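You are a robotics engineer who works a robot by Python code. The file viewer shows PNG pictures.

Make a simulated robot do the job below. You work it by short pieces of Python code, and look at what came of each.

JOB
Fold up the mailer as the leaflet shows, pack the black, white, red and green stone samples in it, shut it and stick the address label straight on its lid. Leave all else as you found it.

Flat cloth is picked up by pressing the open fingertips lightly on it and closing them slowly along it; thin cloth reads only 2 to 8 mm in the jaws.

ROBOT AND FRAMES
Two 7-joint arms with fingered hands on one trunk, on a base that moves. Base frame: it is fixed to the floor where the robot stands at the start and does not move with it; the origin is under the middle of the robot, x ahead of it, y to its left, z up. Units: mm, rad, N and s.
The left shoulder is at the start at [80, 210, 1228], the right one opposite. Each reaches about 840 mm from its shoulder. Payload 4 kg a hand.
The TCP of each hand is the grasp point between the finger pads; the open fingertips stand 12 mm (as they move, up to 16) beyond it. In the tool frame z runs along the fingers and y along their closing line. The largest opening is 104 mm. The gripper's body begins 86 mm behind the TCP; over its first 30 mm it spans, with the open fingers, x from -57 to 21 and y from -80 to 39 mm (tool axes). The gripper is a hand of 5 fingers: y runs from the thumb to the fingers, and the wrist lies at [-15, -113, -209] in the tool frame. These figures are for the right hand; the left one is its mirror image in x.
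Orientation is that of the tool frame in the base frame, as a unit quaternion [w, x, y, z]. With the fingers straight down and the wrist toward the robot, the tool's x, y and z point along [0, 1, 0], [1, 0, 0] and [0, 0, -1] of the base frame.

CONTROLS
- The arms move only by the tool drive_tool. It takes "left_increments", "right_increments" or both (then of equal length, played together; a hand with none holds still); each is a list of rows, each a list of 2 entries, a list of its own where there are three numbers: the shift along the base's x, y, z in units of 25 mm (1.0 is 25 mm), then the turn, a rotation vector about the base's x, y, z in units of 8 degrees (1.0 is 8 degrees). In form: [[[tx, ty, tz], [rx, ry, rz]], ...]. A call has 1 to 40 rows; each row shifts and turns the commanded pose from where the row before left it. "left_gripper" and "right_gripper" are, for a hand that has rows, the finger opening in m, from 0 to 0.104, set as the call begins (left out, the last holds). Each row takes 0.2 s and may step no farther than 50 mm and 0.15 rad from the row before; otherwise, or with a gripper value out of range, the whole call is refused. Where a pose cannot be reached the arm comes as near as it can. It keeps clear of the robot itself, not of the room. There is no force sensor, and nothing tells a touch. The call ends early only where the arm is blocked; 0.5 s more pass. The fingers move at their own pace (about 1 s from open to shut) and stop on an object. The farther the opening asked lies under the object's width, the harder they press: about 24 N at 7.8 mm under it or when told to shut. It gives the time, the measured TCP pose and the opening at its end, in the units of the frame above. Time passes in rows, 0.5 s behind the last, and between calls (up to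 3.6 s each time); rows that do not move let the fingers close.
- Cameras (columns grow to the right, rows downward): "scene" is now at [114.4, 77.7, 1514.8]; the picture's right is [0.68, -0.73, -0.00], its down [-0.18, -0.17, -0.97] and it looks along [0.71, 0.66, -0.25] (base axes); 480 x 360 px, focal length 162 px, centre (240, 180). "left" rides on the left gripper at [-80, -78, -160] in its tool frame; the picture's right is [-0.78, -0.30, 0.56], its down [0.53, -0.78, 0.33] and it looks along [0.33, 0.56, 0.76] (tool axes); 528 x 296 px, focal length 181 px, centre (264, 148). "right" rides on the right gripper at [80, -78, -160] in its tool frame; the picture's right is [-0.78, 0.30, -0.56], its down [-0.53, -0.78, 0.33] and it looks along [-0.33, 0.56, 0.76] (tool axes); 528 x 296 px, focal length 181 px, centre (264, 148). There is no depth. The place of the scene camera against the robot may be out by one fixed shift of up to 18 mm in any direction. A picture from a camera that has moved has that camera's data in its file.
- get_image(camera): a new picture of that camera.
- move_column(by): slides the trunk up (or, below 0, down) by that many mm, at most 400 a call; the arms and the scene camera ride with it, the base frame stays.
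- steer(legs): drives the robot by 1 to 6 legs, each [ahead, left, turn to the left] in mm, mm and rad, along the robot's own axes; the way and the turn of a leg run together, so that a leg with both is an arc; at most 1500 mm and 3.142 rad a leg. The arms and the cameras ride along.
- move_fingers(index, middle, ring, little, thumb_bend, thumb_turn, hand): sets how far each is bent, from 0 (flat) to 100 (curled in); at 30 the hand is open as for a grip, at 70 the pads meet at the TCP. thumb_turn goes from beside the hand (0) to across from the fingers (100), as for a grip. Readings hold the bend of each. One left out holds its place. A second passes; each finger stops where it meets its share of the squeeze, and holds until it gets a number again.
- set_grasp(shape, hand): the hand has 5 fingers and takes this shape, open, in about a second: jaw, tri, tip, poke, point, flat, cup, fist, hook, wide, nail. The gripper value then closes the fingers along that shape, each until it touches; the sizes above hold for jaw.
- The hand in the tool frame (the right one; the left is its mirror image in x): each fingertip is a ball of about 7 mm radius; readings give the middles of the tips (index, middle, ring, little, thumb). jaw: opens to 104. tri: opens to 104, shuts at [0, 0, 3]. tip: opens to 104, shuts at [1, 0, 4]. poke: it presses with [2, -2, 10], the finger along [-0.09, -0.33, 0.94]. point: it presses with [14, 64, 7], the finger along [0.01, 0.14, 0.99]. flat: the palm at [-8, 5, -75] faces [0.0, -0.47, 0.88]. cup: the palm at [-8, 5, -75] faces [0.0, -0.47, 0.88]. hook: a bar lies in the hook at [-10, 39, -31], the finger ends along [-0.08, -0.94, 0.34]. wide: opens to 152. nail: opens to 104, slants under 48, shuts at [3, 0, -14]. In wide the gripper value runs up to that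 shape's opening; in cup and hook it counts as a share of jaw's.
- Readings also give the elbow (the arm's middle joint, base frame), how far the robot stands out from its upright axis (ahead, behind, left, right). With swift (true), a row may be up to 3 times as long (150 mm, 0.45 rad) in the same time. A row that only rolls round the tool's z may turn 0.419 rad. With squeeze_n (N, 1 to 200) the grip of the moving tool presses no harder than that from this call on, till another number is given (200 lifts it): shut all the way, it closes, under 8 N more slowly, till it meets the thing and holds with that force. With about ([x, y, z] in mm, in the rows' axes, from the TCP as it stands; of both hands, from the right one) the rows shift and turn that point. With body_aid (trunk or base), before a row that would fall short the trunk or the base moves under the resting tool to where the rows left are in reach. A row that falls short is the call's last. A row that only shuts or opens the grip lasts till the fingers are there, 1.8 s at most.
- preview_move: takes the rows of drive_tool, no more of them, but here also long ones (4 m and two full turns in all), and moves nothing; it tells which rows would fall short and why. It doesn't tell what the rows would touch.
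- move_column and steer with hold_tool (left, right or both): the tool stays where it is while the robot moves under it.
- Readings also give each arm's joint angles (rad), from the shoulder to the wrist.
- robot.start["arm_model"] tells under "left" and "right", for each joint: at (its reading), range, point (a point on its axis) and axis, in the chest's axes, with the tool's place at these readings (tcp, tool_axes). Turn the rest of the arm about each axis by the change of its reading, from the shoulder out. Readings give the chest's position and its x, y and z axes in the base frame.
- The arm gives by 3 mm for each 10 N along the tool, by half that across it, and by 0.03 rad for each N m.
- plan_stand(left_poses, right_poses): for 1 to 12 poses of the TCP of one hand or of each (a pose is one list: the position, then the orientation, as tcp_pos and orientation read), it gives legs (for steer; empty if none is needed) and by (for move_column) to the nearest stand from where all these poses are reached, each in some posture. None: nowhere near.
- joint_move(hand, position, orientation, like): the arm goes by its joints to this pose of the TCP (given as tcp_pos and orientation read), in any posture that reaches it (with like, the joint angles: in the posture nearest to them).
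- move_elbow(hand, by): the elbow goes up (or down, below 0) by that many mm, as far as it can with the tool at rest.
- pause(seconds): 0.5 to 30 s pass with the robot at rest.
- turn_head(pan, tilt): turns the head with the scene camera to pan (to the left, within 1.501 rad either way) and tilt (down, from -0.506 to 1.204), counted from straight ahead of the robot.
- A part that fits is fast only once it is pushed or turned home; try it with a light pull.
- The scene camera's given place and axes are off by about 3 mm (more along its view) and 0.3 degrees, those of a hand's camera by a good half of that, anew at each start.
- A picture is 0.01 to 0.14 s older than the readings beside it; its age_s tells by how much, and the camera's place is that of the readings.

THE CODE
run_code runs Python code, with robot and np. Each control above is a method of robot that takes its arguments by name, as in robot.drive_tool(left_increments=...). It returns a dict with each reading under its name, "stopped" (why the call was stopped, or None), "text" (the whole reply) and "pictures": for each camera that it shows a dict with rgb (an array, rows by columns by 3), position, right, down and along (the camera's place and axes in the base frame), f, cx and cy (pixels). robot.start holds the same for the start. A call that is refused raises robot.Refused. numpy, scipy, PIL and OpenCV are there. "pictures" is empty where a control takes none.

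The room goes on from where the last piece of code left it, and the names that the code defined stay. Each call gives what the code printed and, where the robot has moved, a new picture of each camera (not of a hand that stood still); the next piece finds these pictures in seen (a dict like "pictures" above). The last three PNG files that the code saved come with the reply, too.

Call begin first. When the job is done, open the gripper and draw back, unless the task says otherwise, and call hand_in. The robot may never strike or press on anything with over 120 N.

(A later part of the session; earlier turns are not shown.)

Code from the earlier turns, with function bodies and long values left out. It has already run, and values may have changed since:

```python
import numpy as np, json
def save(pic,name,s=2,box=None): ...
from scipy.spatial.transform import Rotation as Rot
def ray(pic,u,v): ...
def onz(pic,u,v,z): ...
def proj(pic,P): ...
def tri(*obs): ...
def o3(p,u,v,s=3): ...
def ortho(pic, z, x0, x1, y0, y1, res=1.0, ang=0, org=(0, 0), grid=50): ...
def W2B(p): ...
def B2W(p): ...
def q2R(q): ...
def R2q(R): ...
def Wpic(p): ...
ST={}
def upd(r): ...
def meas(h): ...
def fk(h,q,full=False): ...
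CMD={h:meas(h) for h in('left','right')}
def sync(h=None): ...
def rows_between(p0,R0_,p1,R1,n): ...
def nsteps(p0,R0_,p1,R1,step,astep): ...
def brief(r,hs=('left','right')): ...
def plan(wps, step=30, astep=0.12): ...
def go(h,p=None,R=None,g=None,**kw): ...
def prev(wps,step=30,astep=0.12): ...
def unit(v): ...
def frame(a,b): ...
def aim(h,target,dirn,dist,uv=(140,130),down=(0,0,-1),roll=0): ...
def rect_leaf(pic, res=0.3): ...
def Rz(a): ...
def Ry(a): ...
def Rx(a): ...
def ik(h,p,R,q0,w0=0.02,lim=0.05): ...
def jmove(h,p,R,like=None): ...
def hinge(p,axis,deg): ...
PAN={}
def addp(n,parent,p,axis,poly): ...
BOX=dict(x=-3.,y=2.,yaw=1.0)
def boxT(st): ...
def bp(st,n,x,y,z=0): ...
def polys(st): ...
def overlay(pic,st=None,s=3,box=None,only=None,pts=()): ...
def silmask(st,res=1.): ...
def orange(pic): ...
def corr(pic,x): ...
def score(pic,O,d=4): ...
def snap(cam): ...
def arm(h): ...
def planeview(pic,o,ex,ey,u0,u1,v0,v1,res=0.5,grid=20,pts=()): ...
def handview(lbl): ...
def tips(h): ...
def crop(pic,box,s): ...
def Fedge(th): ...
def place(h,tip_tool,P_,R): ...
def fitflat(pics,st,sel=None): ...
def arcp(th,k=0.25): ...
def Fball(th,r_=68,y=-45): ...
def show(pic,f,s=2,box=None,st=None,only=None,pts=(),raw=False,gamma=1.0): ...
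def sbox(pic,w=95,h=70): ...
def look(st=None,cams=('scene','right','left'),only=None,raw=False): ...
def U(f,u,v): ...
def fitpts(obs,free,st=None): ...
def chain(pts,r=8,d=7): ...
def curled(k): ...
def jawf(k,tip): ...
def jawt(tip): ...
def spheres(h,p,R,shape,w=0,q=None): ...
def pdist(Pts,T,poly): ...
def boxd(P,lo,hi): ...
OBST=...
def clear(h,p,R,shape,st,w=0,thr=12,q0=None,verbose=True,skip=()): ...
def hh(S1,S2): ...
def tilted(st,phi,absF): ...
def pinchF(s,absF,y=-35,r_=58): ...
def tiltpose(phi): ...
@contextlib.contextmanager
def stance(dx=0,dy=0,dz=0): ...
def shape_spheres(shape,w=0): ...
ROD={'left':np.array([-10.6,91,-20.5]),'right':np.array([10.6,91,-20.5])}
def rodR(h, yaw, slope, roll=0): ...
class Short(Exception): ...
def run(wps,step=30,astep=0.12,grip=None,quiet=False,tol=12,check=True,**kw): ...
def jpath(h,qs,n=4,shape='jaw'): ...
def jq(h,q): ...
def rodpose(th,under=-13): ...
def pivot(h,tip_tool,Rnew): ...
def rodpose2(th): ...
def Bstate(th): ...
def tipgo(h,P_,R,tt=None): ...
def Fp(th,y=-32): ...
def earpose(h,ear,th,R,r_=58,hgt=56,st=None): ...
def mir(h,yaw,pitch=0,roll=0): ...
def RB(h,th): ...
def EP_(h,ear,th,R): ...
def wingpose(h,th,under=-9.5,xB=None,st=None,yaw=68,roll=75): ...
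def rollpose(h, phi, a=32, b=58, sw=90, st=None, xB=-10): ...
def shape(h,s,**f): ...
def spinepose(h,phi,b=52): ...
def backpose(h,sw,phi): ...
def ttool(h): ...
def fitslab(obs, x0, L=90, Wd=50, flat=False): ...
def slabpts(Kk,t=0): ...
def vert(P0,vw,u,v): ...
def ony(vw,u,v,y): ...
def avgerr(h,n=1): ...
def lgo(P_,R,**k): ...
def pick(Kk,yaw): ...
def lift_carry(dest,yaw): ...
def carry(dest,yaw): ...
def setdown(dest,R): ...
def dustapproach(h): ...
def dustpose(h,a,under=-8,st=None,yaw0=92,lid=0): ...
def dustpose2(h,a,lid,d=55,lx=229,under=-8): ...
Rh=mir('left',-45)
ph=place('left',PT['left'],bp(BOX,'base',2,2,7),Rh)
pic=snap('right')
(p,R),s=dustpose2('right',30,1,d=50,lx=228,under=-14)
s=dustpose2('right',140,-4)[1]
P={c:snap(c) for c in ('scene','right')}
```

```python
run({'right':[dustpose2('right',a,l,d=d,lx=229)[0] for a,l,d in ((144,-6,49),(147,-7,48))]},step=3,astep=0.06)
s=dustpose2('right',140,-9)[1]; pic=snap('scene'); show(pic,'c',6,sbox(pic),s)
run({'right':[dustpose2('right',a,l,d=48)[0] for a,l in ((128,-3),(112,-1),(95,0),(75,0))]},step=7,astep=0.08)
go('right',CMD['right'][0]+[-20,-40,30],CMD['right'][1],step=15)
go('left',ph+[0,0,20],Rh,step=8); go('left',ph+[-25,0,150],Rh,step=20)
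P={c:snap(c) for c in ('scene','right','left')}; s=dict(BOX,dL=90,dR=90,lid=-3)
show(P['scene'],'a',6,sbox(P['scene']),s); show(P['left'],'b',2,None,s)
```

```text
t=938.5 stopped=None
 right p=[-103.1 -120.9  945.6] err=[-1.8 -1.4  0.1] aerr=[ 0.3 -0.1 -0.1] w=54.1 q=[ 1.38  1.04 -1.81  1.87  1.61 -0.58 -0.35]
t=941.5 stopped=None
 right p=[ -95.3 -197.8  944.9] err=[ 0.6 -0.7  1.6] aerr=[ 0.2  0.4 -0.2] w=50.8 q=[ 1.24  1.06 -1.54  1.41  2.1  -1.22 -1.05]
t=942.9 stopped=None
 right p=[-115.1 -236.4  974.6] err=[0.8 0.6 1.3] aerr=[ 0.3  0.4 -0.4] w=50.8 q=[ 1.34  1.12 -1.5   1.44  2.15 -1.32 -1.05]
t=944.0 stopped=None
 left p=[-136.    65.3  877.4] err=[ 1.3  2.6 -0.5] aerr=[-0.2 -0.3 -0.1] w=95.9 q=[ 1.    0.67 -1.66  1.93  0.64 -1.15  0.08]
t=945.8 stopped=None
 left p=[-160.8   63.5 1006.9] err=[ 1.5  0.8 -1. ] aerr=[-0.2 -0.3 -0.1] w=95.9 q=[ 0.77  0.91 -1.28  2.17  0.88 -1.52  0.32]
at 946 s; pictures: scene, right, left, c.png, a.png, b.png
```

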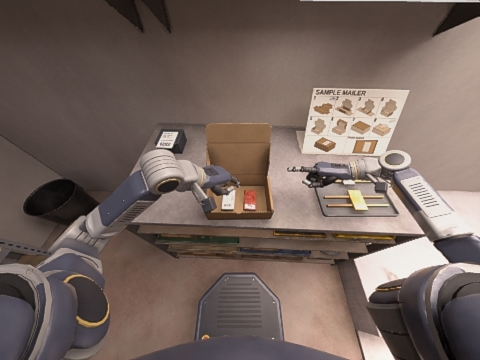

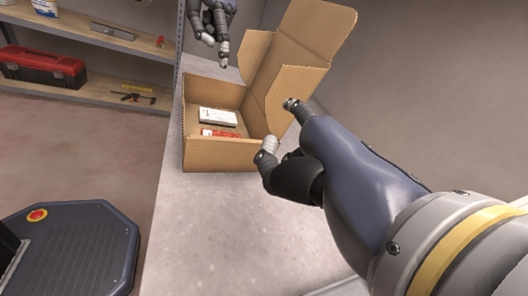

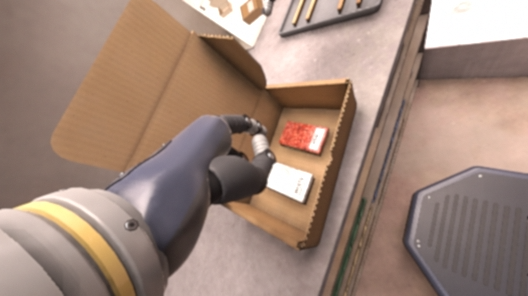

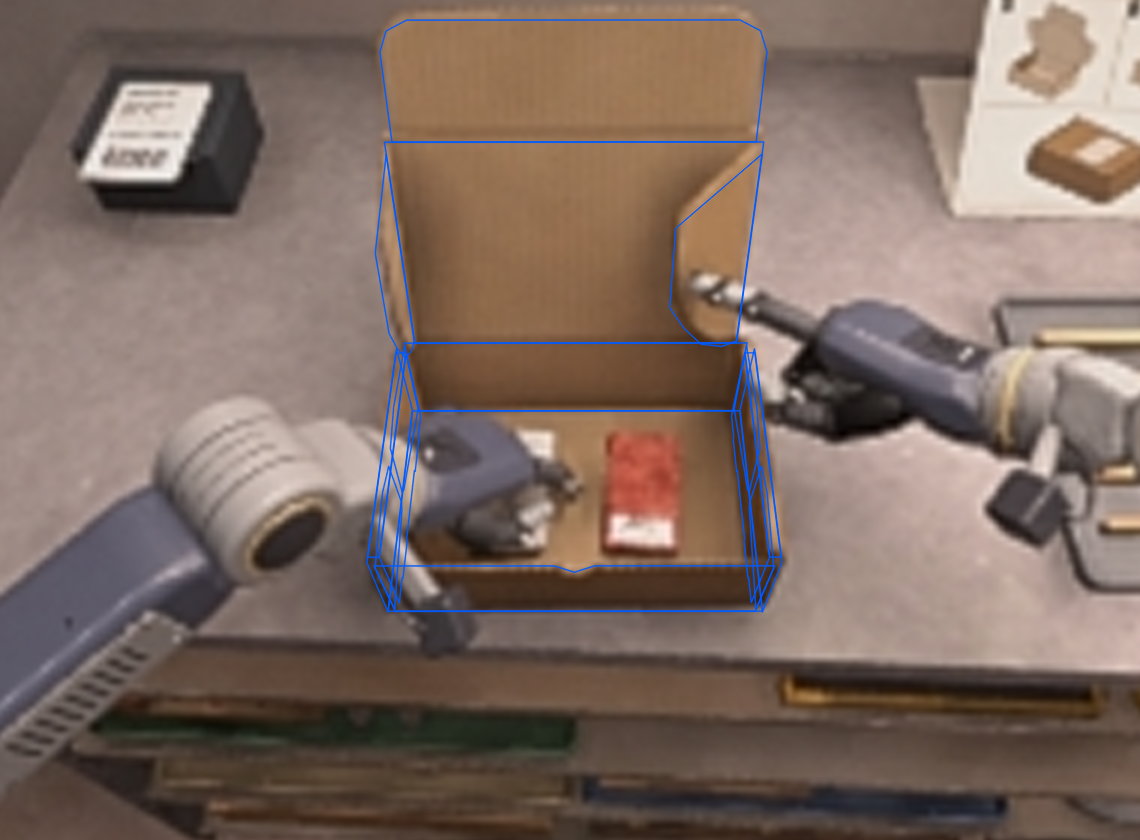

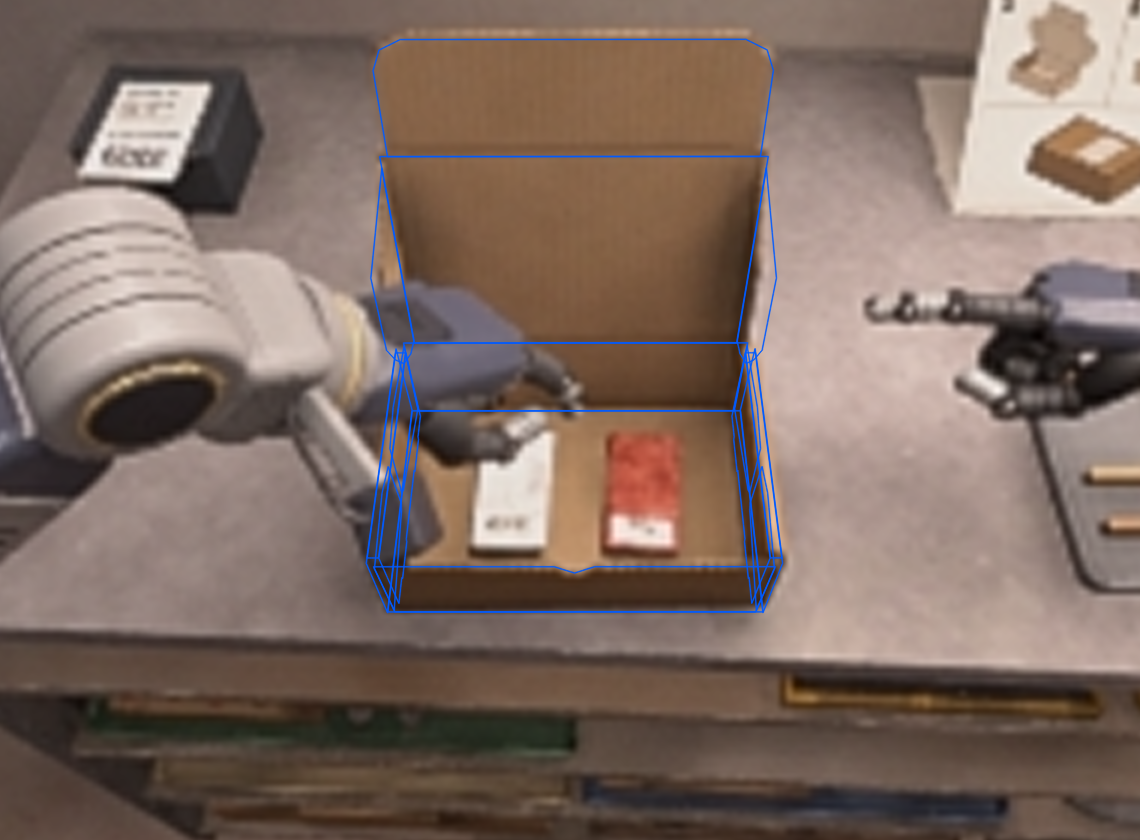

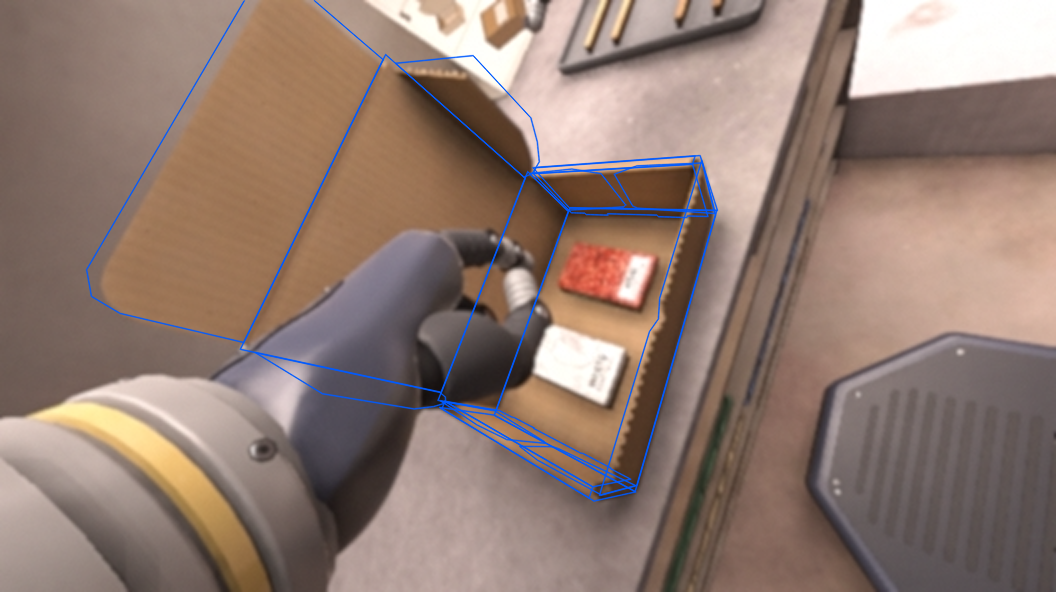

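```python
sync(); BOX['dR']=99; BOX['lid']=-4; BOX['tuck']=0
P=look(BOX)
print(meas('left')[0],meas('right')[0], ST['chest position'])
for n in ['lid','tuck','dL','dR','F']: print(n,PAN[n])
for a in [(158,0),(313,0),(386,0)]:
    print(a, bp(BOX,'lid' if a[0]<314 else 'tuck',*a))
print(OBST)
```

```text
[-160.752   63.461 1006.9  ] [-114.544 -235.317  974.   ] [347.0, -119.3, 1237.3]
lid ('B', array([158.,   0.,   0.]), array([ 0., -1.,  0.]), array([[ 158., -112.,    0.],
       [ 158.,  112.,    0.],
       [ 313.,  112.,    0.],
       [ 313., -112.,    0.]]))
tuck ('lid', array([313.,   0.,   0.]), array([ 0., -1.,  0.]), array([[ 313. , -107.5,    0. ],
       [ 313. ,  107.5,    0. ],
       [ 368. ,  107. ,    0. ],
       [ 380. ,  102. ,    0. ],
       [ 386. ,   90. ,    0. ],
       [ 386. ,  -90. ,    0. ],
       [ 380. , -102. ,    0. ],
       [ 368. , -107. ,    0. ]]))
dL ('lid', array([  0., 112.,   0.]), array([1., 0., 0.]), array([[160. , 112. ,   0. ],
       [163. , 127. ,   0. ],
       [177. , 149. ,   0. ],
       [200. , 167. ,   0. ],
       [224. , 181.5,   0. ],
       [282. , 181.5,   0. ],
       [305. , 112. ,   0. ]]))
dR ('lid', array([   0., -112.,    0.]), array([-1.,  0.,  0.]), array([[ 160. , -112. ,    0. ],
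       [ 163. , -127. ,    0. ],
       [ 177. , -149. ,    0. ],
       [ 200. , -167. ,    0. ],
       [ 224. , -181.5,    0. ],
       [ 282. , -181.5,    0. ],
       [ 305. , -112. ,    0. ]]))
F ('base', array([-79.5,   0. ,   0. ]), array([0., 1., 0.]), array([[ -79.5, -119.5,    0. ],
       [ -79.5,  119.5,    0. ],
       [-158. ,  119.5,    0. ],
       [-158. ,   12. ,    0. ],
       [-148. ,    0. ,    0. ],
       [-158. ,  -12. ,    0. ],
       [-158. , -119.5,    0. ]]))
(158, 0) [-19.434   6.    929.336]
(313, 0) [   1.334    6.    1082.939]
(386, 0) [  11.115    6.    1155.281]
{'tray': ([-190, -630, 840], [72, -333, 880]), 'holder': ([165, 295, 840], [310, 440, 935]), 'leaflet': ([170, -760, 840], [380, -300, 1130]), 'shelf': ([150, -700, 1330], [500, 900, 1800])}
at 946 s; pictures: a.png, b.png, c.png
```

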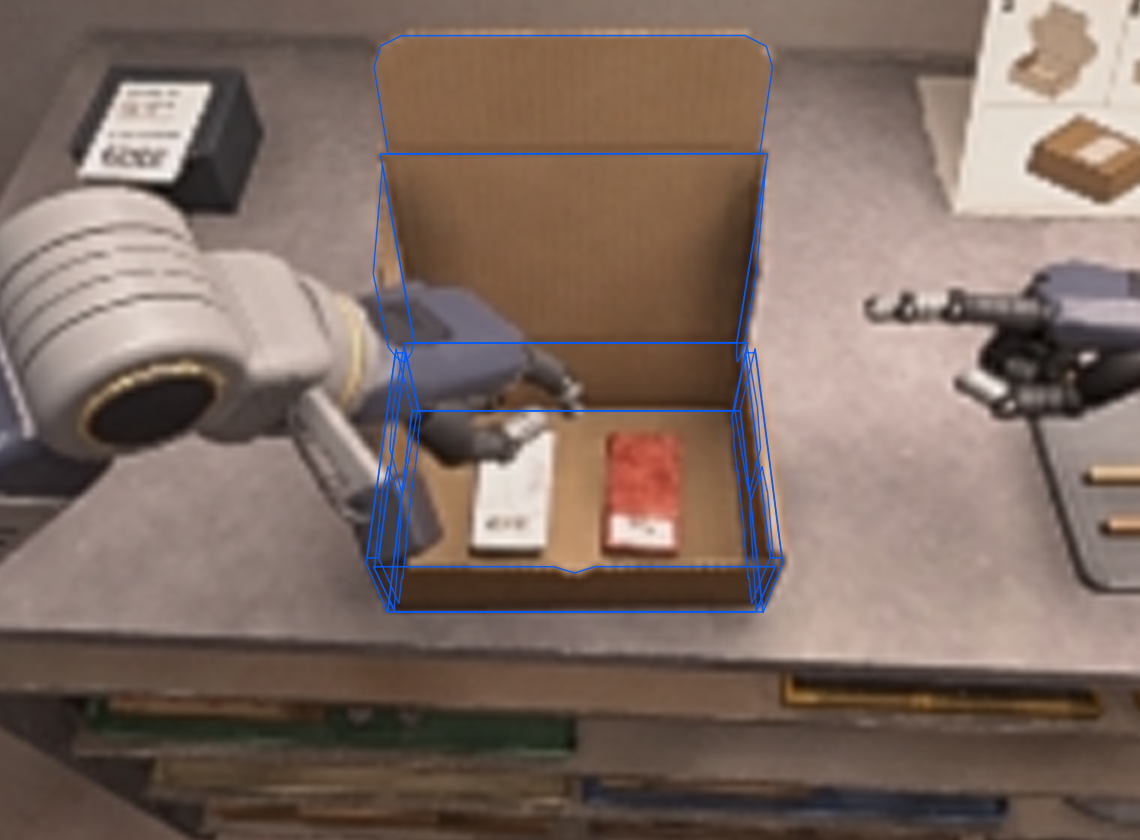

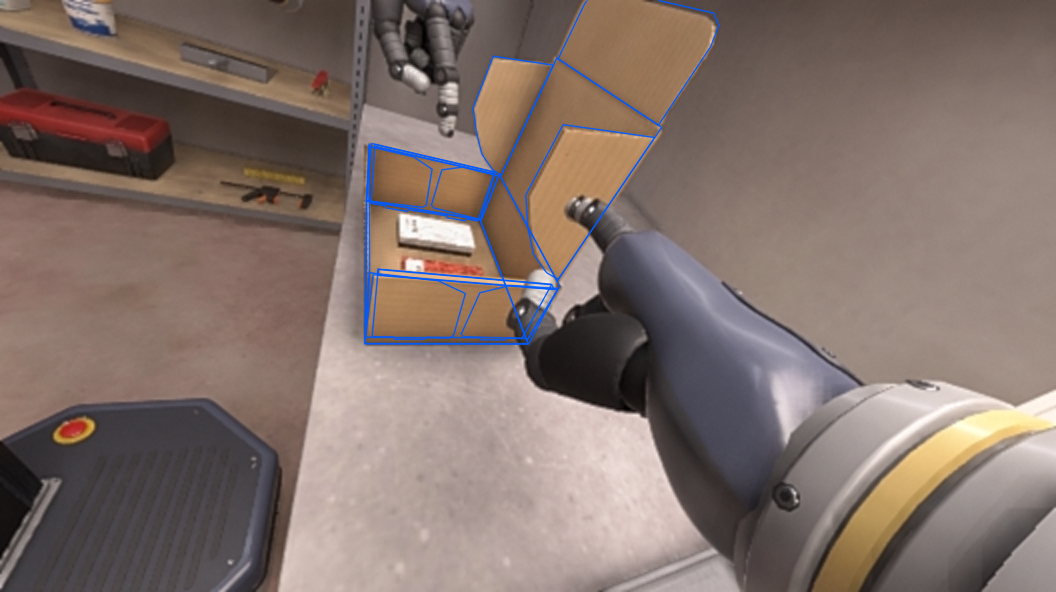

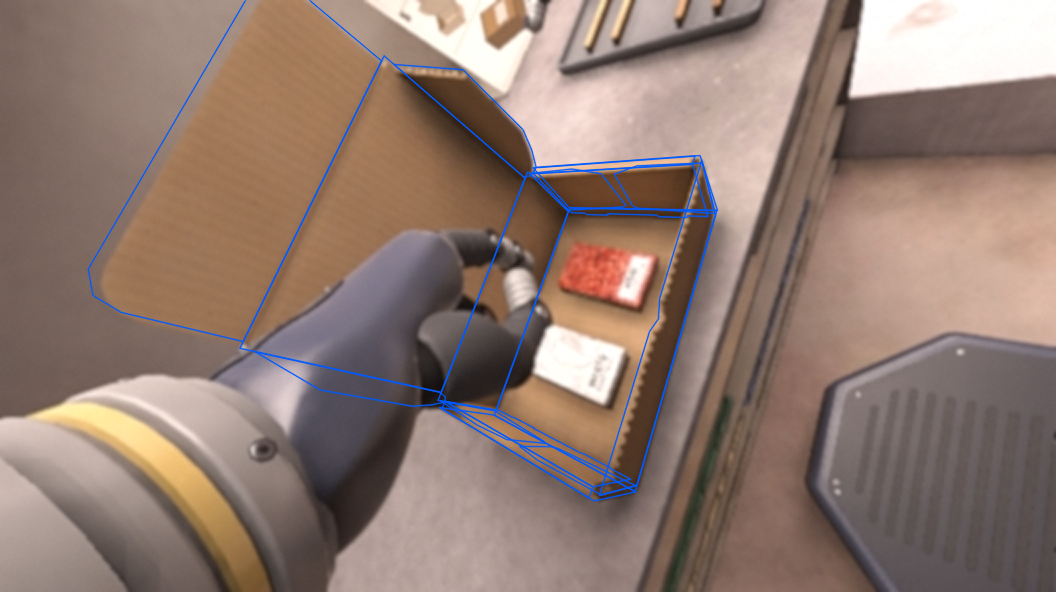

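```python
def supp(lid,lx=270,y=-25,yaw=-30,slope=0,roll=0,under=9):
    s=dict(BOX); s['lid']=lid
    R=rodR('left',s['yaw']+yaw,slope,roll)
    return tipgo('left',bp(s,'lid',lx,y,under),R,ROD['left'])
def tpose(a,lid,d=52,y=-62,under=-9,roll=None):
    s=dict(BOX); s['tuck']=a; s['lid']=lid
    R=rodR('right',s['yaw']+np.interp(a,[0,60,130],[98,92,78]),np.interp(a,[0,60,130],[10,15,20]),np.interp(a,[0,90,130],[20,10,0]) if roll is None else roll)
    return tipgo('right',bp(s,'tuck',313+d,y,under),R,ROD['right']),s
s=dict(BOX); s['tuck']=120; s['lid']=0
for yaw in(-20,-35,-50):
  for slope in(-10,0,10):
    print(yaw,slope,end=' '); SL,q=clear('left',*supp(0,yaw=yaw,slope=slope),'rod',s,thr=20)
SL,q=clear('left',*supp(0),'rod',s,thr=20)
q=None
for a in(-10,0,30,60,90,120):
  for roll in(-30,0,30):
    (p,R),s=tpose(a,0,roll=roll); print(a,roll,end=' '); S,q1=clear('right',p,R,'rod',s,thr=15,q0=q); print('   hh',hh(S,SL))
  q=q1
```

```text
-20 -10 left [-47.   2. 948.] q [ 0.61  0.98 -2.25  1.71 -1.04 -1.24  2.09]  F 4@[15, -62, -142] | lid 1@[-11, 91, -20] | tuck 10@[-11, 68, -60]
-20 0 left [-61.   8. 954.] q [ 0.92  0.73 -2.09  1.88 -0.91 -0.9   1.62]  lid 2@[-11, 91, -20] | tuck 1@[-11, 62, -64]
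-20 10 left [-75.  13. 964.] q [ 1.09  0.48 -1.95  2.01 -0.49 -0.82  0.96]  lid 3@[-11, 91, -20] | tuck -8@[-11, 56, -68]
-35 -10 left [-40.   8. 948.] q [ 1.37  0.41 -2.    1.67  0.52  0.16 -0.15]  F -5@[15, -85, -172] | lid 0@[-11, 91, -20] | tuck 12@[-11, 68, -60] | eFL -3@[15, -85, -172] | sL -5@[15, -85, -172] | pL -5@[15, -85, -172] | iL -4@[15, -85, -172] | dL 9@[42, -9, -104]
-35 0 left [-53.  17. 954.] q [ 1.44  0.4  -1.99  1.84  0.35 -0.18  0.02]  lid 1@[-11, 91, -20] | tuck 3@[-11, 56, -68] | dL 8@[45, 0, -100]
-35 10 left [-65.  26. 964.] q [ 1.29  0.47 -1.84  1.96  0.3  -0.5   0.17]  lid 2@[-11, 91, -20] | tuck -8@[30, 30, -84] | dL 8@[45, 0, -100]
-50 -10 left [-33.  12. 948.] q [ 0.86  0.1  -0.97  1.53  1.76 -0.77 -1.64]  F 19@[-80, -78, -160] | lid -9@[43, 30, -45] | tuck 16@[-11, 68, -60] | eFL 12@[15, -62, -142] | sL 5@[15, -62, -142] | pL 5@[15, -62, -142] | iL 8@[15, -62, -142] | dL -12@[40, -18, -109]
-50 0 left [-43.  24. 954.] q [ 1.    0.13 -1.1   1.69  1.39 -0.8  -1.23]  lid -8@[42, 31, -38] | tuck 6@[-10, 30, -84] | dL -12@[42, -9, -104]
-50 10 left [-52.  35. 964.] q [ 1.14  0.4  -1.42  1.8   1.17 -0.72 -0.75]  lid -4@[42, 31, -38] | tuck -9@[-10, 30, -84] | dL -13@[42, -9, -104]
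left [-56.  14. 954.] q [ 1.62  0.3  -2.15  1.87 -0.01 -0.22  0.26]  lid 1@[-11, 91, -20] | tuck 2@[-11, 56, -68] | dL 17@[45, 0, -100]
-10 -30 right [  73. -105. 1071.] q [ 0.42  1.35 -1.15  0.46  2.41 -1.65 -2.14]  tuck 2@[11, 68, -60]
   hh 90
-10 0 right [  32. -113. 1053.] q [ 0.48  1.31 -1.21  0.55  2.43 -1.66 -1.64]  lid 10@[21, 21, -20] | tuck 2@[11, 91, -20] | dR 12@[21, 21, -20]
   hh 88
-10 30 right [ -14. -119. 1059.] q [ 0.57  1.28 -1.28  0.69  2.47 -1.65 -1.1 ]  lid 6@[21, 21, -20] | tuck -2@[11, 91, -20] | dR 11@[21, 21, -20]
   hh 87
0 -30 right [  65. -105. 1074.] q [ 0.46  1.33 -1.14  0.55  2.4  -1.63 -2.11]  tuck 4@[11, 72, -53]
   hh 90
0 0 right [  23. -113. 1056.] q [ 0.52  1.29 -1.21  0.63  2.42 -1.64 -1.61]  lid 2@[21, 21, -20] | tuck 1@[11, 91, -20] | dR 6@[21, 21, -20]
   hh 88
0 30 right [ -22. -119. 1062.] q [ 0.61  1.27 -1.28  0.76  2.47 -1.63 -1.08]  lid 11@[-9, 22, -33] | tuck -3@[11, 91, -20]
   hh 87
30 -30 right [  35. -110. 1076.] q [ 0.63  1.25 -1.13  0.88  2.31 -1.5  -1.96]  lid 3@[21, 21, -20] | tuck 1@[11, 91, -20] | dR 9@[21, 21, -20]
   hh 85
30 0 right [  -7. -118. 1058.] q [ 0.69  1.24 -1.22  0.94  2.35 -1.51 -1.48]  lid 11@[-9, 22, -33] | tuck -3@[11, 91, -20] | dR 8@[21, 21, -20]
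   hh 84
30 30 right [ -53. -121. 1064.] q [ 0.77  1.24 -1.32  1.04  2.43 -1.5  -0.97]  lid 6@[-27, 31, -38] | tuck -6@[11, 91, -20] | dR 11@[-27, 31, -38]
   hh 85
60 -30 right [   9. -116. 1064.] q [ 0.75  1.19 -1.16  1.11  2.24 -1.4  -1.87]  lid 7@[21, 21, -20] | tuck -3@[11, 91, -20] | dR 1@[21, 21, -20]
   hh 74
60 0 right [ -34. -122. 1047.] q [ 0.82  1.19 -1.26  1.15  2.29 -1.41 -1.39]  lid 6@[-27, 31, -38] | tuck -6@[11, 91, -20] | dR 9@[21, 21, -20]
   hh 73
60 30 right [ -79. -122. 1053.] q [ 0.9   1.2  -1.36  1.24  2.37 -1.4  -0.9 ]  lid 9@[-42, 31, -38] | tuck -8@[11, 91, -20] | dR 6@[-42, 31, -38]
   hh 74
90 -30 right [ -11. -123. 1042.] q [ 0.89  1.12 -1.23  1.31  2.15 -1.27 -1.78]  lid 7@[-27, 31, -38] | tuck -6@[11, 91, -20] | dR 5@[-9, 31, -33]
   hh 57
90 0 right [ -54. -126. 1025.] q [ 0.96  1.12 -1.33  1.35  2.2  -1.27 -1.31]  lid 6@[-42, 31, -38] | tuck -8@[11, 91, -20] | dR 5@[-42, 31, -38]
   hh 57
90 30 right [ -99. -121. 1031.] q [ 1.04  1.15 -1.44  1.42  2.28 -1.25 -0.83]  tuck -8@[11, 91, -20] | dR 9@[-9, 31, -33]
   hh 58
120 -30 right [ -18. -130. 1017.] q [ 0.98  1.08 -1.31  1.42  2.06 -1.15 -1.72]  lid 4@[-42, 31, -38] | tuck -8@[11, 91, -20] | dR 3@[-27, 31, -38]
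   hh 42
120 0 right [ -61. -129. 1001.] q [ 1.05  1.08 -1.41  1.45  2.12 -1.15 -1.25]  lid 13@[-42, 31, -38] | tuck -7@[11, 91, -20] | dR 8@[-9, 31, -33]
   hh 42
120 30 right [-106. -119. 1006.] q [ 1.12  1.11 -1.51  1.53  2.2  -1.12 -0.77]  tuck -6@[11, 91, -20] | dR 9@[-9, 31, -33]
   hh 43
at 946 s; pictures: none, as the robot has not moved
```

```python
from scipy.spatial.transform import Slerp
def pathclear(h,wps,shp,st,n=5,thr=12,q0=None,**kw):
    p0,R0=CMD[h]; q=ST[h+'_joint angles'] if q0 is None else q0
    for p1,R1 in wps:
        sl=Slerp([0,1],Rot.from_matrix([R0,R1]))
        for t in np.linspace(0,1,n+1)[1:]:
            S,q=clear(h,p0+(p1-p0)*t,sl(t).as_matrix(),shp,st,thr=thr,q0=q,**kw)
        p0,R0=p1,R1
    return q
print(shape('left','point',index=0))
pA=supp(-4,lx=268,yaw=-24,slope=0,under=70); pA=(pA[0]+[0,0,15],pA[1])
pB=supp(-4,lx=266,yaw=-24,slope=-2,under=30)
q=pathclear('left',[pA,pB],'rod',BOX,thr=20)
rows,_=plan({'left':[pA,pB]},30,0.12); print(robot.preview_move(left_increments=rows['left'])['text'][:400])
```

```text
[[-10.9  88.3 -16.2]
 [ 10.3  -6.8 -58.1]
 [ 24.6 -10.3 -63.1]
 [ 36.9  -9.6 -67.2]
 [-18.3  29.8 -25. ]]
left [-151.   53. 1001.] q [ 0.89  0.77 -1.42  2.23  0.65 -1.35  0.31]  
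left [-141.   42.  994.] q [ 1.06  0.63 -1.64  2.27  0.38 -1.15  0.33]  
left [-132.   32.  988.] q [ 1.28  0.55 -1.95  2.25  0.07 -0.9   0.45]  
left [-122.   21.  982.] q [ 1.5   0.49 -2.26  2.18 -0.33 -0.67  0.69]  
left [-112.   11.  976.] q [ 1.71  0.42 -2.51  2.06 -0.88 -0.51  1.12]  
left [-104.   10.  971.] q [ 1.71  0.4  -2.49  2.03 -0.9  -0.48  1.13]  
left [-96.  10. 966.] q [ 1.71  0.38 -2.47  1.99 -0.91 -0.44  1.14]  
left [-87.  10. 961.] q [ 1.71  0.36 -2.44  1.95 -0.92 -0.4   1.14]  
left [-79.  10. 956.] q [ 1.72  0.33 -2.42  1.92 -0.93 -0.36  1.15]  
left [-70.   9. 952.] q [ 1.72  0.31 -2.39  1.88 -0.95 -0.32  1.16]  
every row is in reach
left fingertips at the last pose, as now bent (base frame): [[849.0, -5.0, 1030.0], [759.0, 30.0, 984.0], [756.0, 46.0, 985.0], [755.0, 58.0, 987.0], [803.0, -5.0, 992.0]]
at 949 s; pictures: scene, left
```

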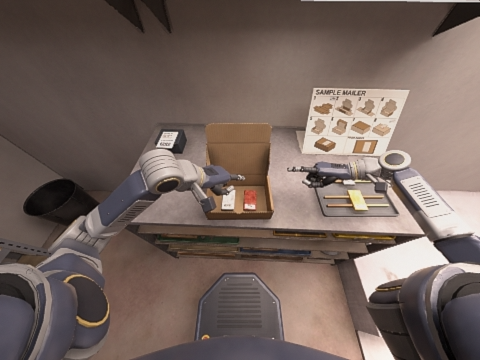

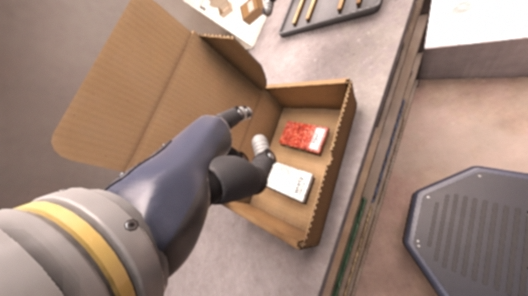

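```python
run({'left':[pA,pB]},step=25,astep=0.1)
print(ttool('left')[0], ST['left_joint angles'])
(p1,R1),s=tpose(0,-4,y=-150,under=-45,roll=-25)
(p2,R2),s=tpose(0,-4,y=-72,under=-28,roll=-25)
pm=(CMD['right'][0]+[40,-10,70],CMD['right'][1])
pathclear('right',[pm,(p1,R1),(p2,R2)],'rod',BOX,n=3,thr=25)
rows,_=plan({'right':[pm,(p1,R1),(p2,R2)]},30,0.12); print(robot.preview_move(right_increments=rows['right'])['text'][:400])
```

```text
t=952.3 stopped=None
 left p=[-70.5  10.4 950. ] err=[-0.2  1.1 -1.6] aerr=[ 0.   0.3 -0.1] w=50.9 q=[ 1.6   0.35 -2.32  1.88 -0.99 -0.37  1.25]
[-12.   95.3 -24.2] [1.597, 0.354, -2.323, 1.885, -0.99, -0.372, 1.248]
right [-101. -239.  997.] q [ 1.28  1.17 -1.46  1.4   2.18 -1.33 -1.01]  
right [ -88. -242. 1021.] q [ 1.24  1.22 -1.41  1.37  2.21 -1.36 -0.98]  
right [ -75. -245. 1044.] q [ 1.19  1.28 -1.38  1.32  2.25 -1.38 -0.96]  
right [ -14. -228. 1050.] q [ 0.95  1.27 -1.27  1.01  2.31 -1.49 -1.35]  
right [  47. -211. 1056.] q [ 0.64  1.34 -1.18  0.52  2.37 -1.69 -1.8 ]  
right [ 108. -194. 1062.] q [ 0.38  1.44 -1.15  0.08  2.38 -1.79 -2.25] IKERR 6 8 leaflet 7@[-15, -85, -172]
right [ 103. -168. 1063.] q [ 0.34  1.43 -1.14  0.08  2.39 -1.8  -2.23] IKERR 4 6 leaflet 12@[-15, -94, -184]
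right [  97. -142. 1064.] q [ 0.3   1.43 -1.14  0.08  2.39 -1.8  -2.21] IKERR 2 3 leaflet 18@[-15, -94, -184]
right [  92. -116. 1065.] q [ 0.25  1.43 -1.13  0.08  2.4  -1.8  -2.2 ]  tuck 22@[11, 76, -47] | leaflet 23@arm
right hand would fall short: row 11, 12 (row 11: joint 4 at its end (1 is at the shoulder); short by 12.0 mm and 0.052 rad; another posture of the arm reaches the last pose; with body_aid the robot looks for a place from which the rows are in reach)
right fingertips at the last pose, as now bent (base frame): [[927.0, -35.0, 1131.0], [1005.0, -109.0, 1107.0], [1019.0, -108.0, 1116.0], [1029.0, -10
at 952 s; pictures: scene, left
```

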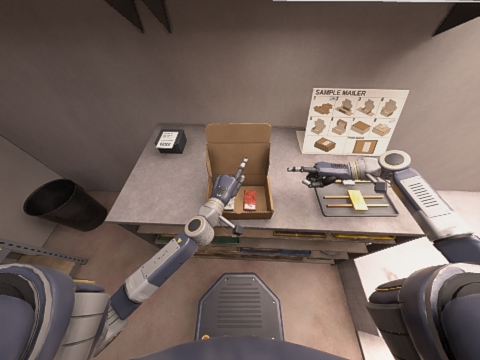

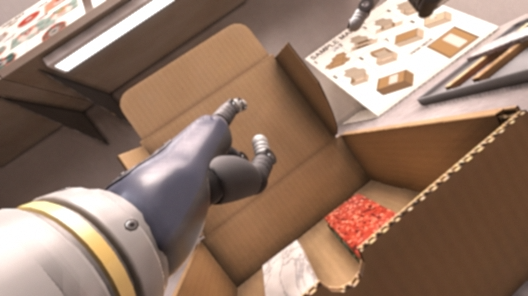

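```python
def tpose(a,lid,d=52,y=-70,under=-9):
    s=dict(BOX); s['tuck']=a; s['lid']=lid
    R=rodR('right',s['yaw']+np.interp(a,[0,30,60,130],[87,92,88,76]),np.interp(a,[0,60,130],[15,18,22]),np.interp(a,[0,40,90,130],[-12,-12,0,10]))
    return tipgo('right',bp(s,'tuck',313+d,y,under),R,ROD['right']),s
w1,s=tpose(0,-4,y=-140,under=-32)
w2,s=tpose(0,-4,y=-72,under=-28)
pm=(CMD['right'][0]+[40,-5,70],CMD['right'][1])
q=pathclear('right',[pm,w1,w2],'rod',BOX,n=3,thr=25)
SL,_=clear('left',*supp(0,lx=266,yaw=-24,slope=-2),'rod',s)
for a in (0,15,30,60,90,115):
    w,s=tpose(a,0); S,q=clear('right',*w,'rod',s,q0=q); print('   hh',hh(S,SL))
rows,_=plan({'right':[pm,w1,w2]},30,0.12); print(robot.preview_move(right_increments=rows['right'])['text'][:400])
```

```text
right [-101. -237.  997.] q [ 1.28  1.17 -1.46  1.41  2.18 -1.33 -1.01]  
right [ -88. -239. 1021.] q [ 1.23  1.22 -1.42  1.37  2.21 -1.35 -0.98]  
right [ -75. -240. 1044.] q [ 1.19  1.27 -1.38  1.33  2.24 -1.37 -0.95]  
right [ -28. -227. 1050.] q [ 1.02  1.27 -1.3   1.13  2.27 -1.41 -1.2 ]  
right [  19. -214. 1055.] q [ 0.83  1.29 -1.23  0.88  2.3  -1.49 -1.48]  
right [  66. -201. 1061.] q [ 0.61  1.36 -1.17  0.52  2.34 -1.63 -1.8 ]  
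right [  65. -178. 1061.] q [ 0.61  1.34 -1.17  0.61  2.34 -1.56 -1.76]  
right [  64. -155. 1061.] q [ 0.61  1.32 -1.18  0.68  2.33 -1.5  -1.72]  tuck 20@[11, 83, -34]
right [  62. -133. 1061.] q [ 0.59  1.31 -1.19  0.74  2.32 -1.45 -1.68]  tuck 16@[11, 72, -53]
left [-57.   9. 949.] q [ 1.55  0.32 -2.23  1.84 -0.95 -0.32  1.2 ]  lid 8@[-11, 91, -20]
right [  29. -131. 1066.] q [ 0.72  1.27 -1.21  0.97  2.3  -1.38 -1.6 ]  lid 12@[21, 21, -20] | tuck -3@[11, 72, -53]
   hh 96
right [  19. -130. 1068.] q [ 0.72  1.27 -1.21  0.99  2.31 -1.42 -1.6 ]  lid 10@[21, 21, -20] | tuck 0@[11, 91, -20]
   hh 94
right [   8. -130. 1067.] q [ 0.73  1.28 -1.22  1.    2.31 -1.45 -1.61]  tuck -1@[11, 91, -20]
   hh 92
right [ -27. -134. 1052.] q [ 0.88  1.22 -1.29  1.23  2.26 -1.33 -1.44]  tuck -5@[11, 91, -20]
   hh 80
right [ -58. -137. 1029.] q [ 1.02  1.17 -1.38  1.42  2.2  -1.21 -1.26]  tuck -8@[11, 91, -20]
   hh 64
right [ -74. -137. 1007.] q [ 1.1   1.14 -1.46  1.51  2.15 -1.11 -1.12]  tuck -7@[11, 91, -20]
   hh 52
every row is in reach
right fingertips at the last pose, as now bent (base frame): [[927.0, -35.0, 1130.0], [980.0, -128.0, 1107.0], [996.0, -129.0, 1113.0], [1007.0, -128.0, 1119.0], [942.0, -88.0, 1096.0]]
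at 952 s; pictures: scene
```

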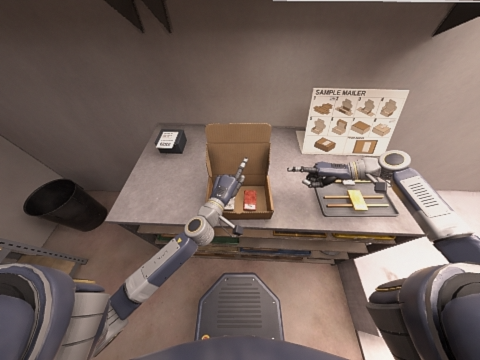

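```python
run({'right':[pm,w1,w2]},step=25,astep=0.1)
run({'left':[supp(-1,lx=266,y=-35,yaw=-24,slope=-2,under=10)]},step=8)
print(tips('left')[0],tips('right')[0])
P=look(BOX)
```

```text
t=955.5 stopped=None
 right p=[  60.9 -134.4 1060.7] err=[-1.6 -1.7 -0.7] aerr=[0.2 0.2 0.3] w=50.8 q=[ 0.61  1.3  -1.17  0.76  2.31 -1.45 -1.67]
t=956.3 stopped=None
 left p=[-54.9  -0.2 947.1] err=[ 1.2  0.5 -1.9] aerr=[0.  0.4 0.1] w=50.9 q=[ 1.46  0.31 -2.18  1.83 -0.96 -0.37  1.21]
[ -20.157  -28.573 1035.421] [  33.482  -67.878 1131.354]
at 956 s; pictures: scene, right, left, a.png, b.png, c.png
```

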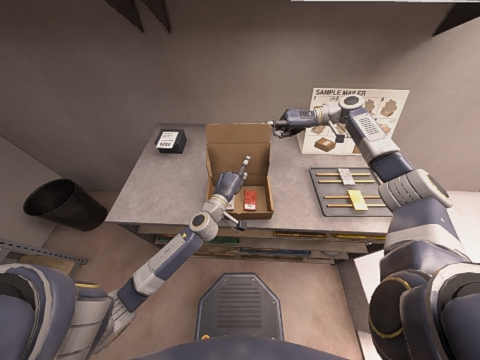

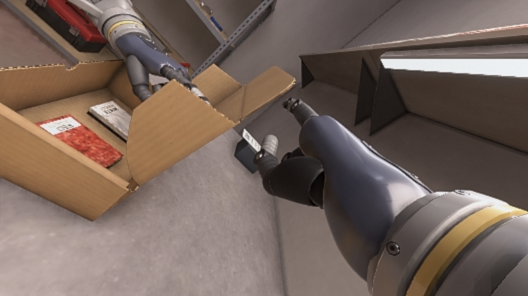

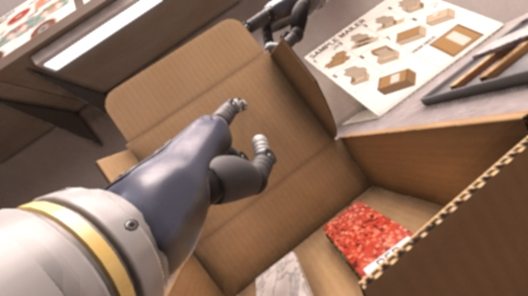

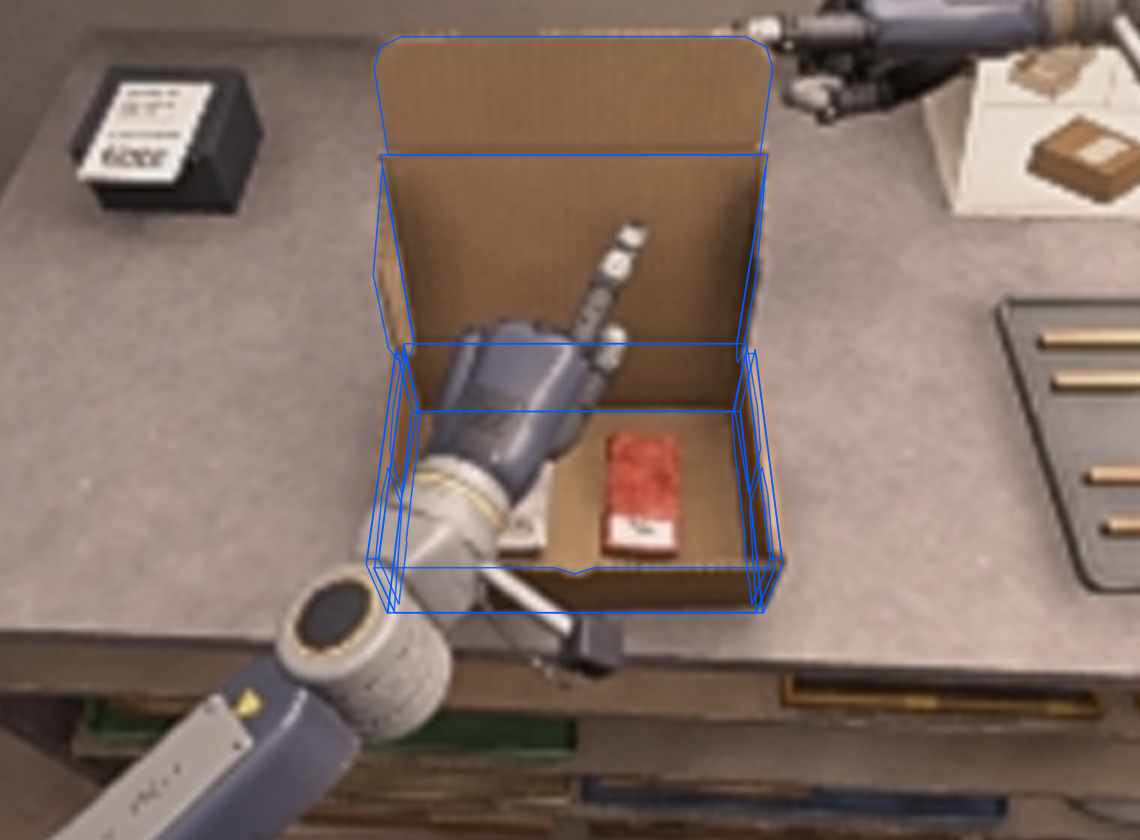

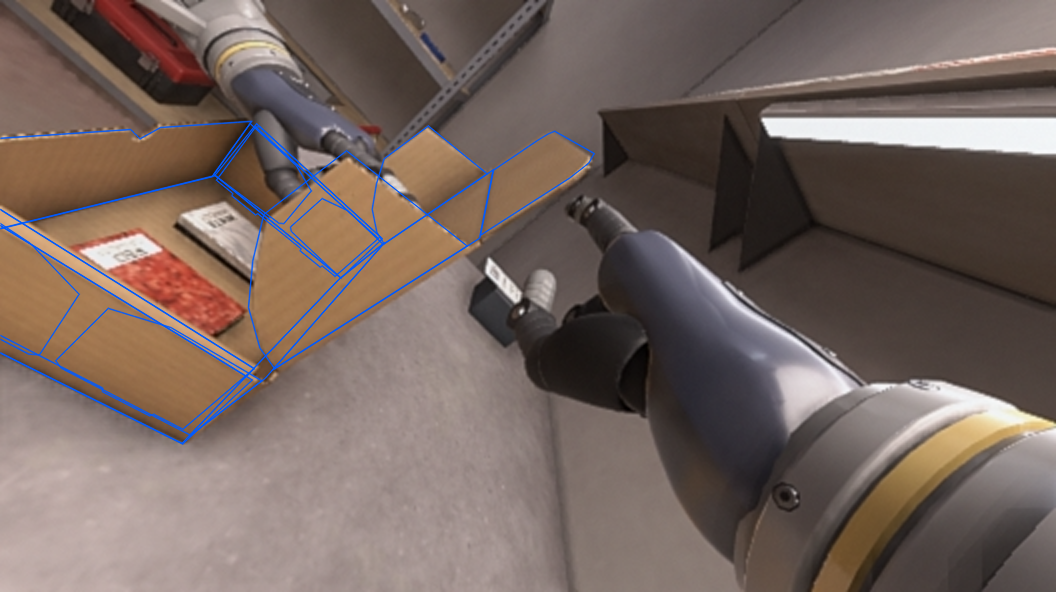

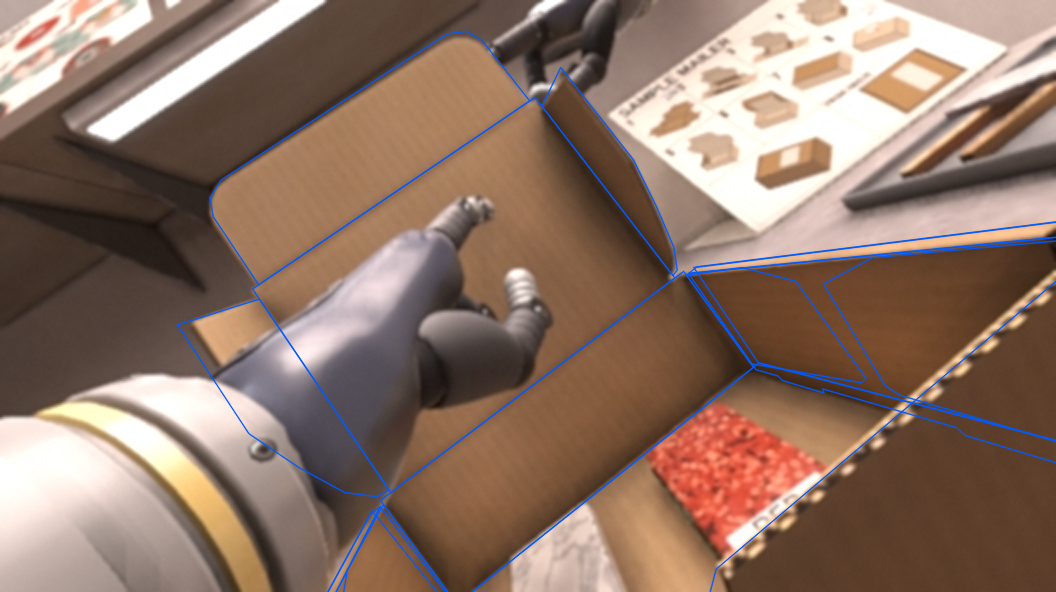

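```python
run({'right':[tpose(a,-1)[0] for a in (0,15,30,45)]},step=6,astep=0.05)
s=dict(BOX); s['lid']=-1; s['tuck']=45
print(avgerr('left'),ttool('left')[0],ttool('right')[0])
P=look(s)
```

```text
t=959.2 stopped=None
 right p=[  -6.4 -135.3 1062.2] err=[-1.  -3.2  0.1] aerr=[ 0.1  0.3 -0.4] w=51.6 q=[ 0.81  1.24 -1.23  1.12  2.28 -1.4  -1.53]
[-0.896 -1.442  0.419] [-10.6  97.1 -25.9] [  9.9  97.  -24.6]
at 959 s; pictures: scene, right, a.png, b.png, c.png
```

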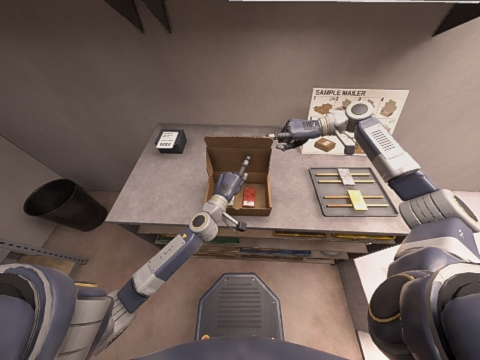

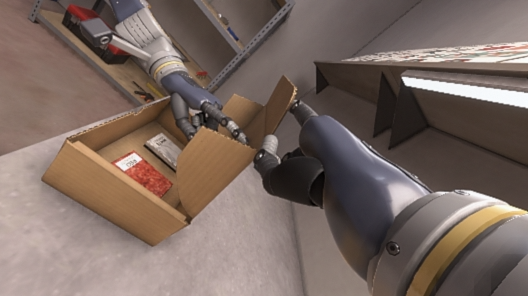

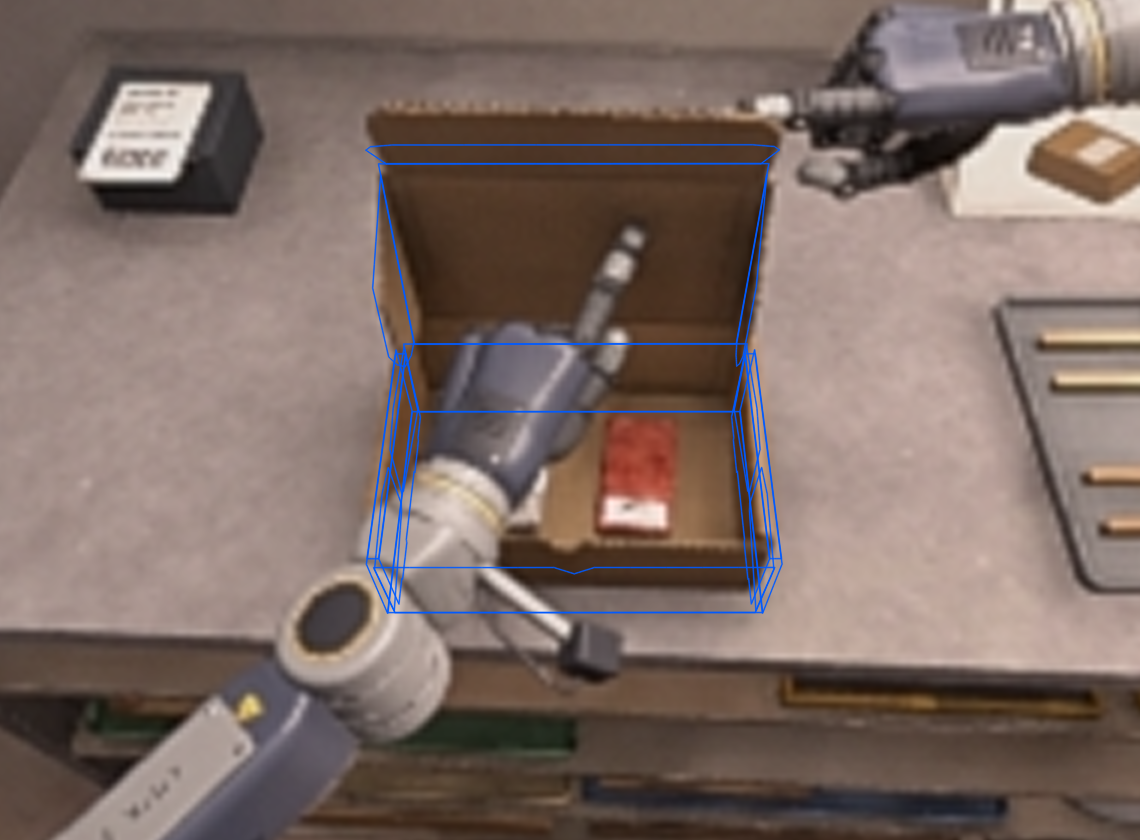

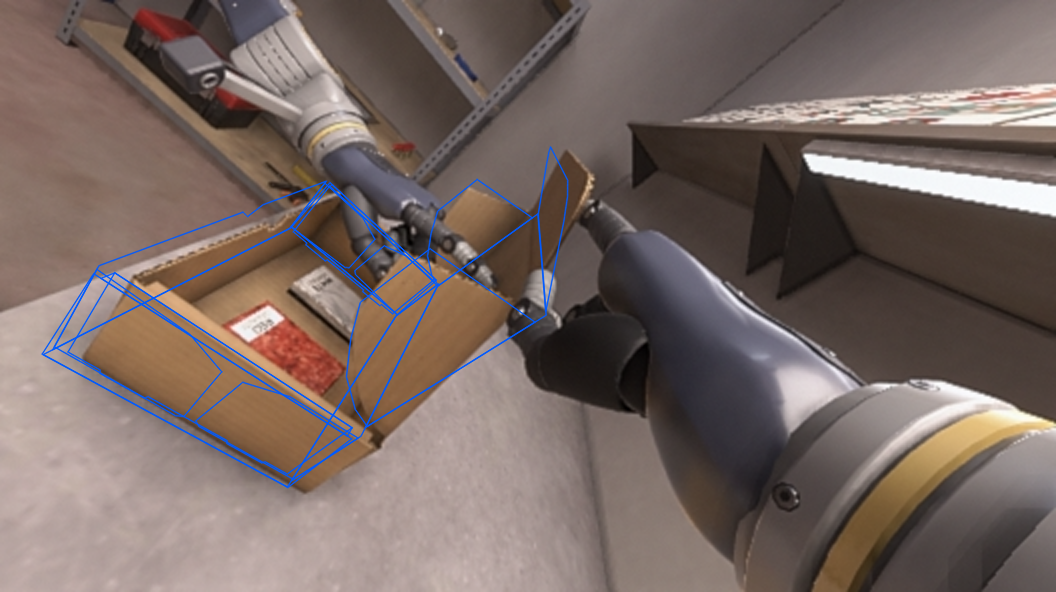

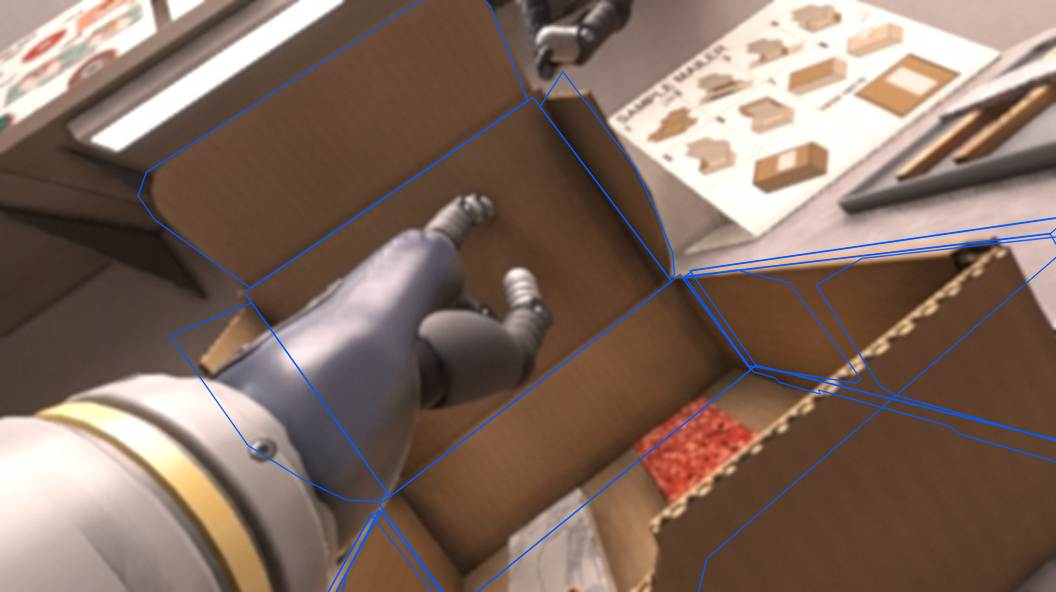

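```python
show(P['scene'],'a',6,sbox(P['scene']),None,raw=True)
show(P['right'],'b',3,(20,40,372,270),None,raw=True,gamma=0.8)
show(P['left'],'c',2,None,None,raw=True,gamma=0.7)
```

```text
at 959 s; pictures: a.png, b.png, c.png
```

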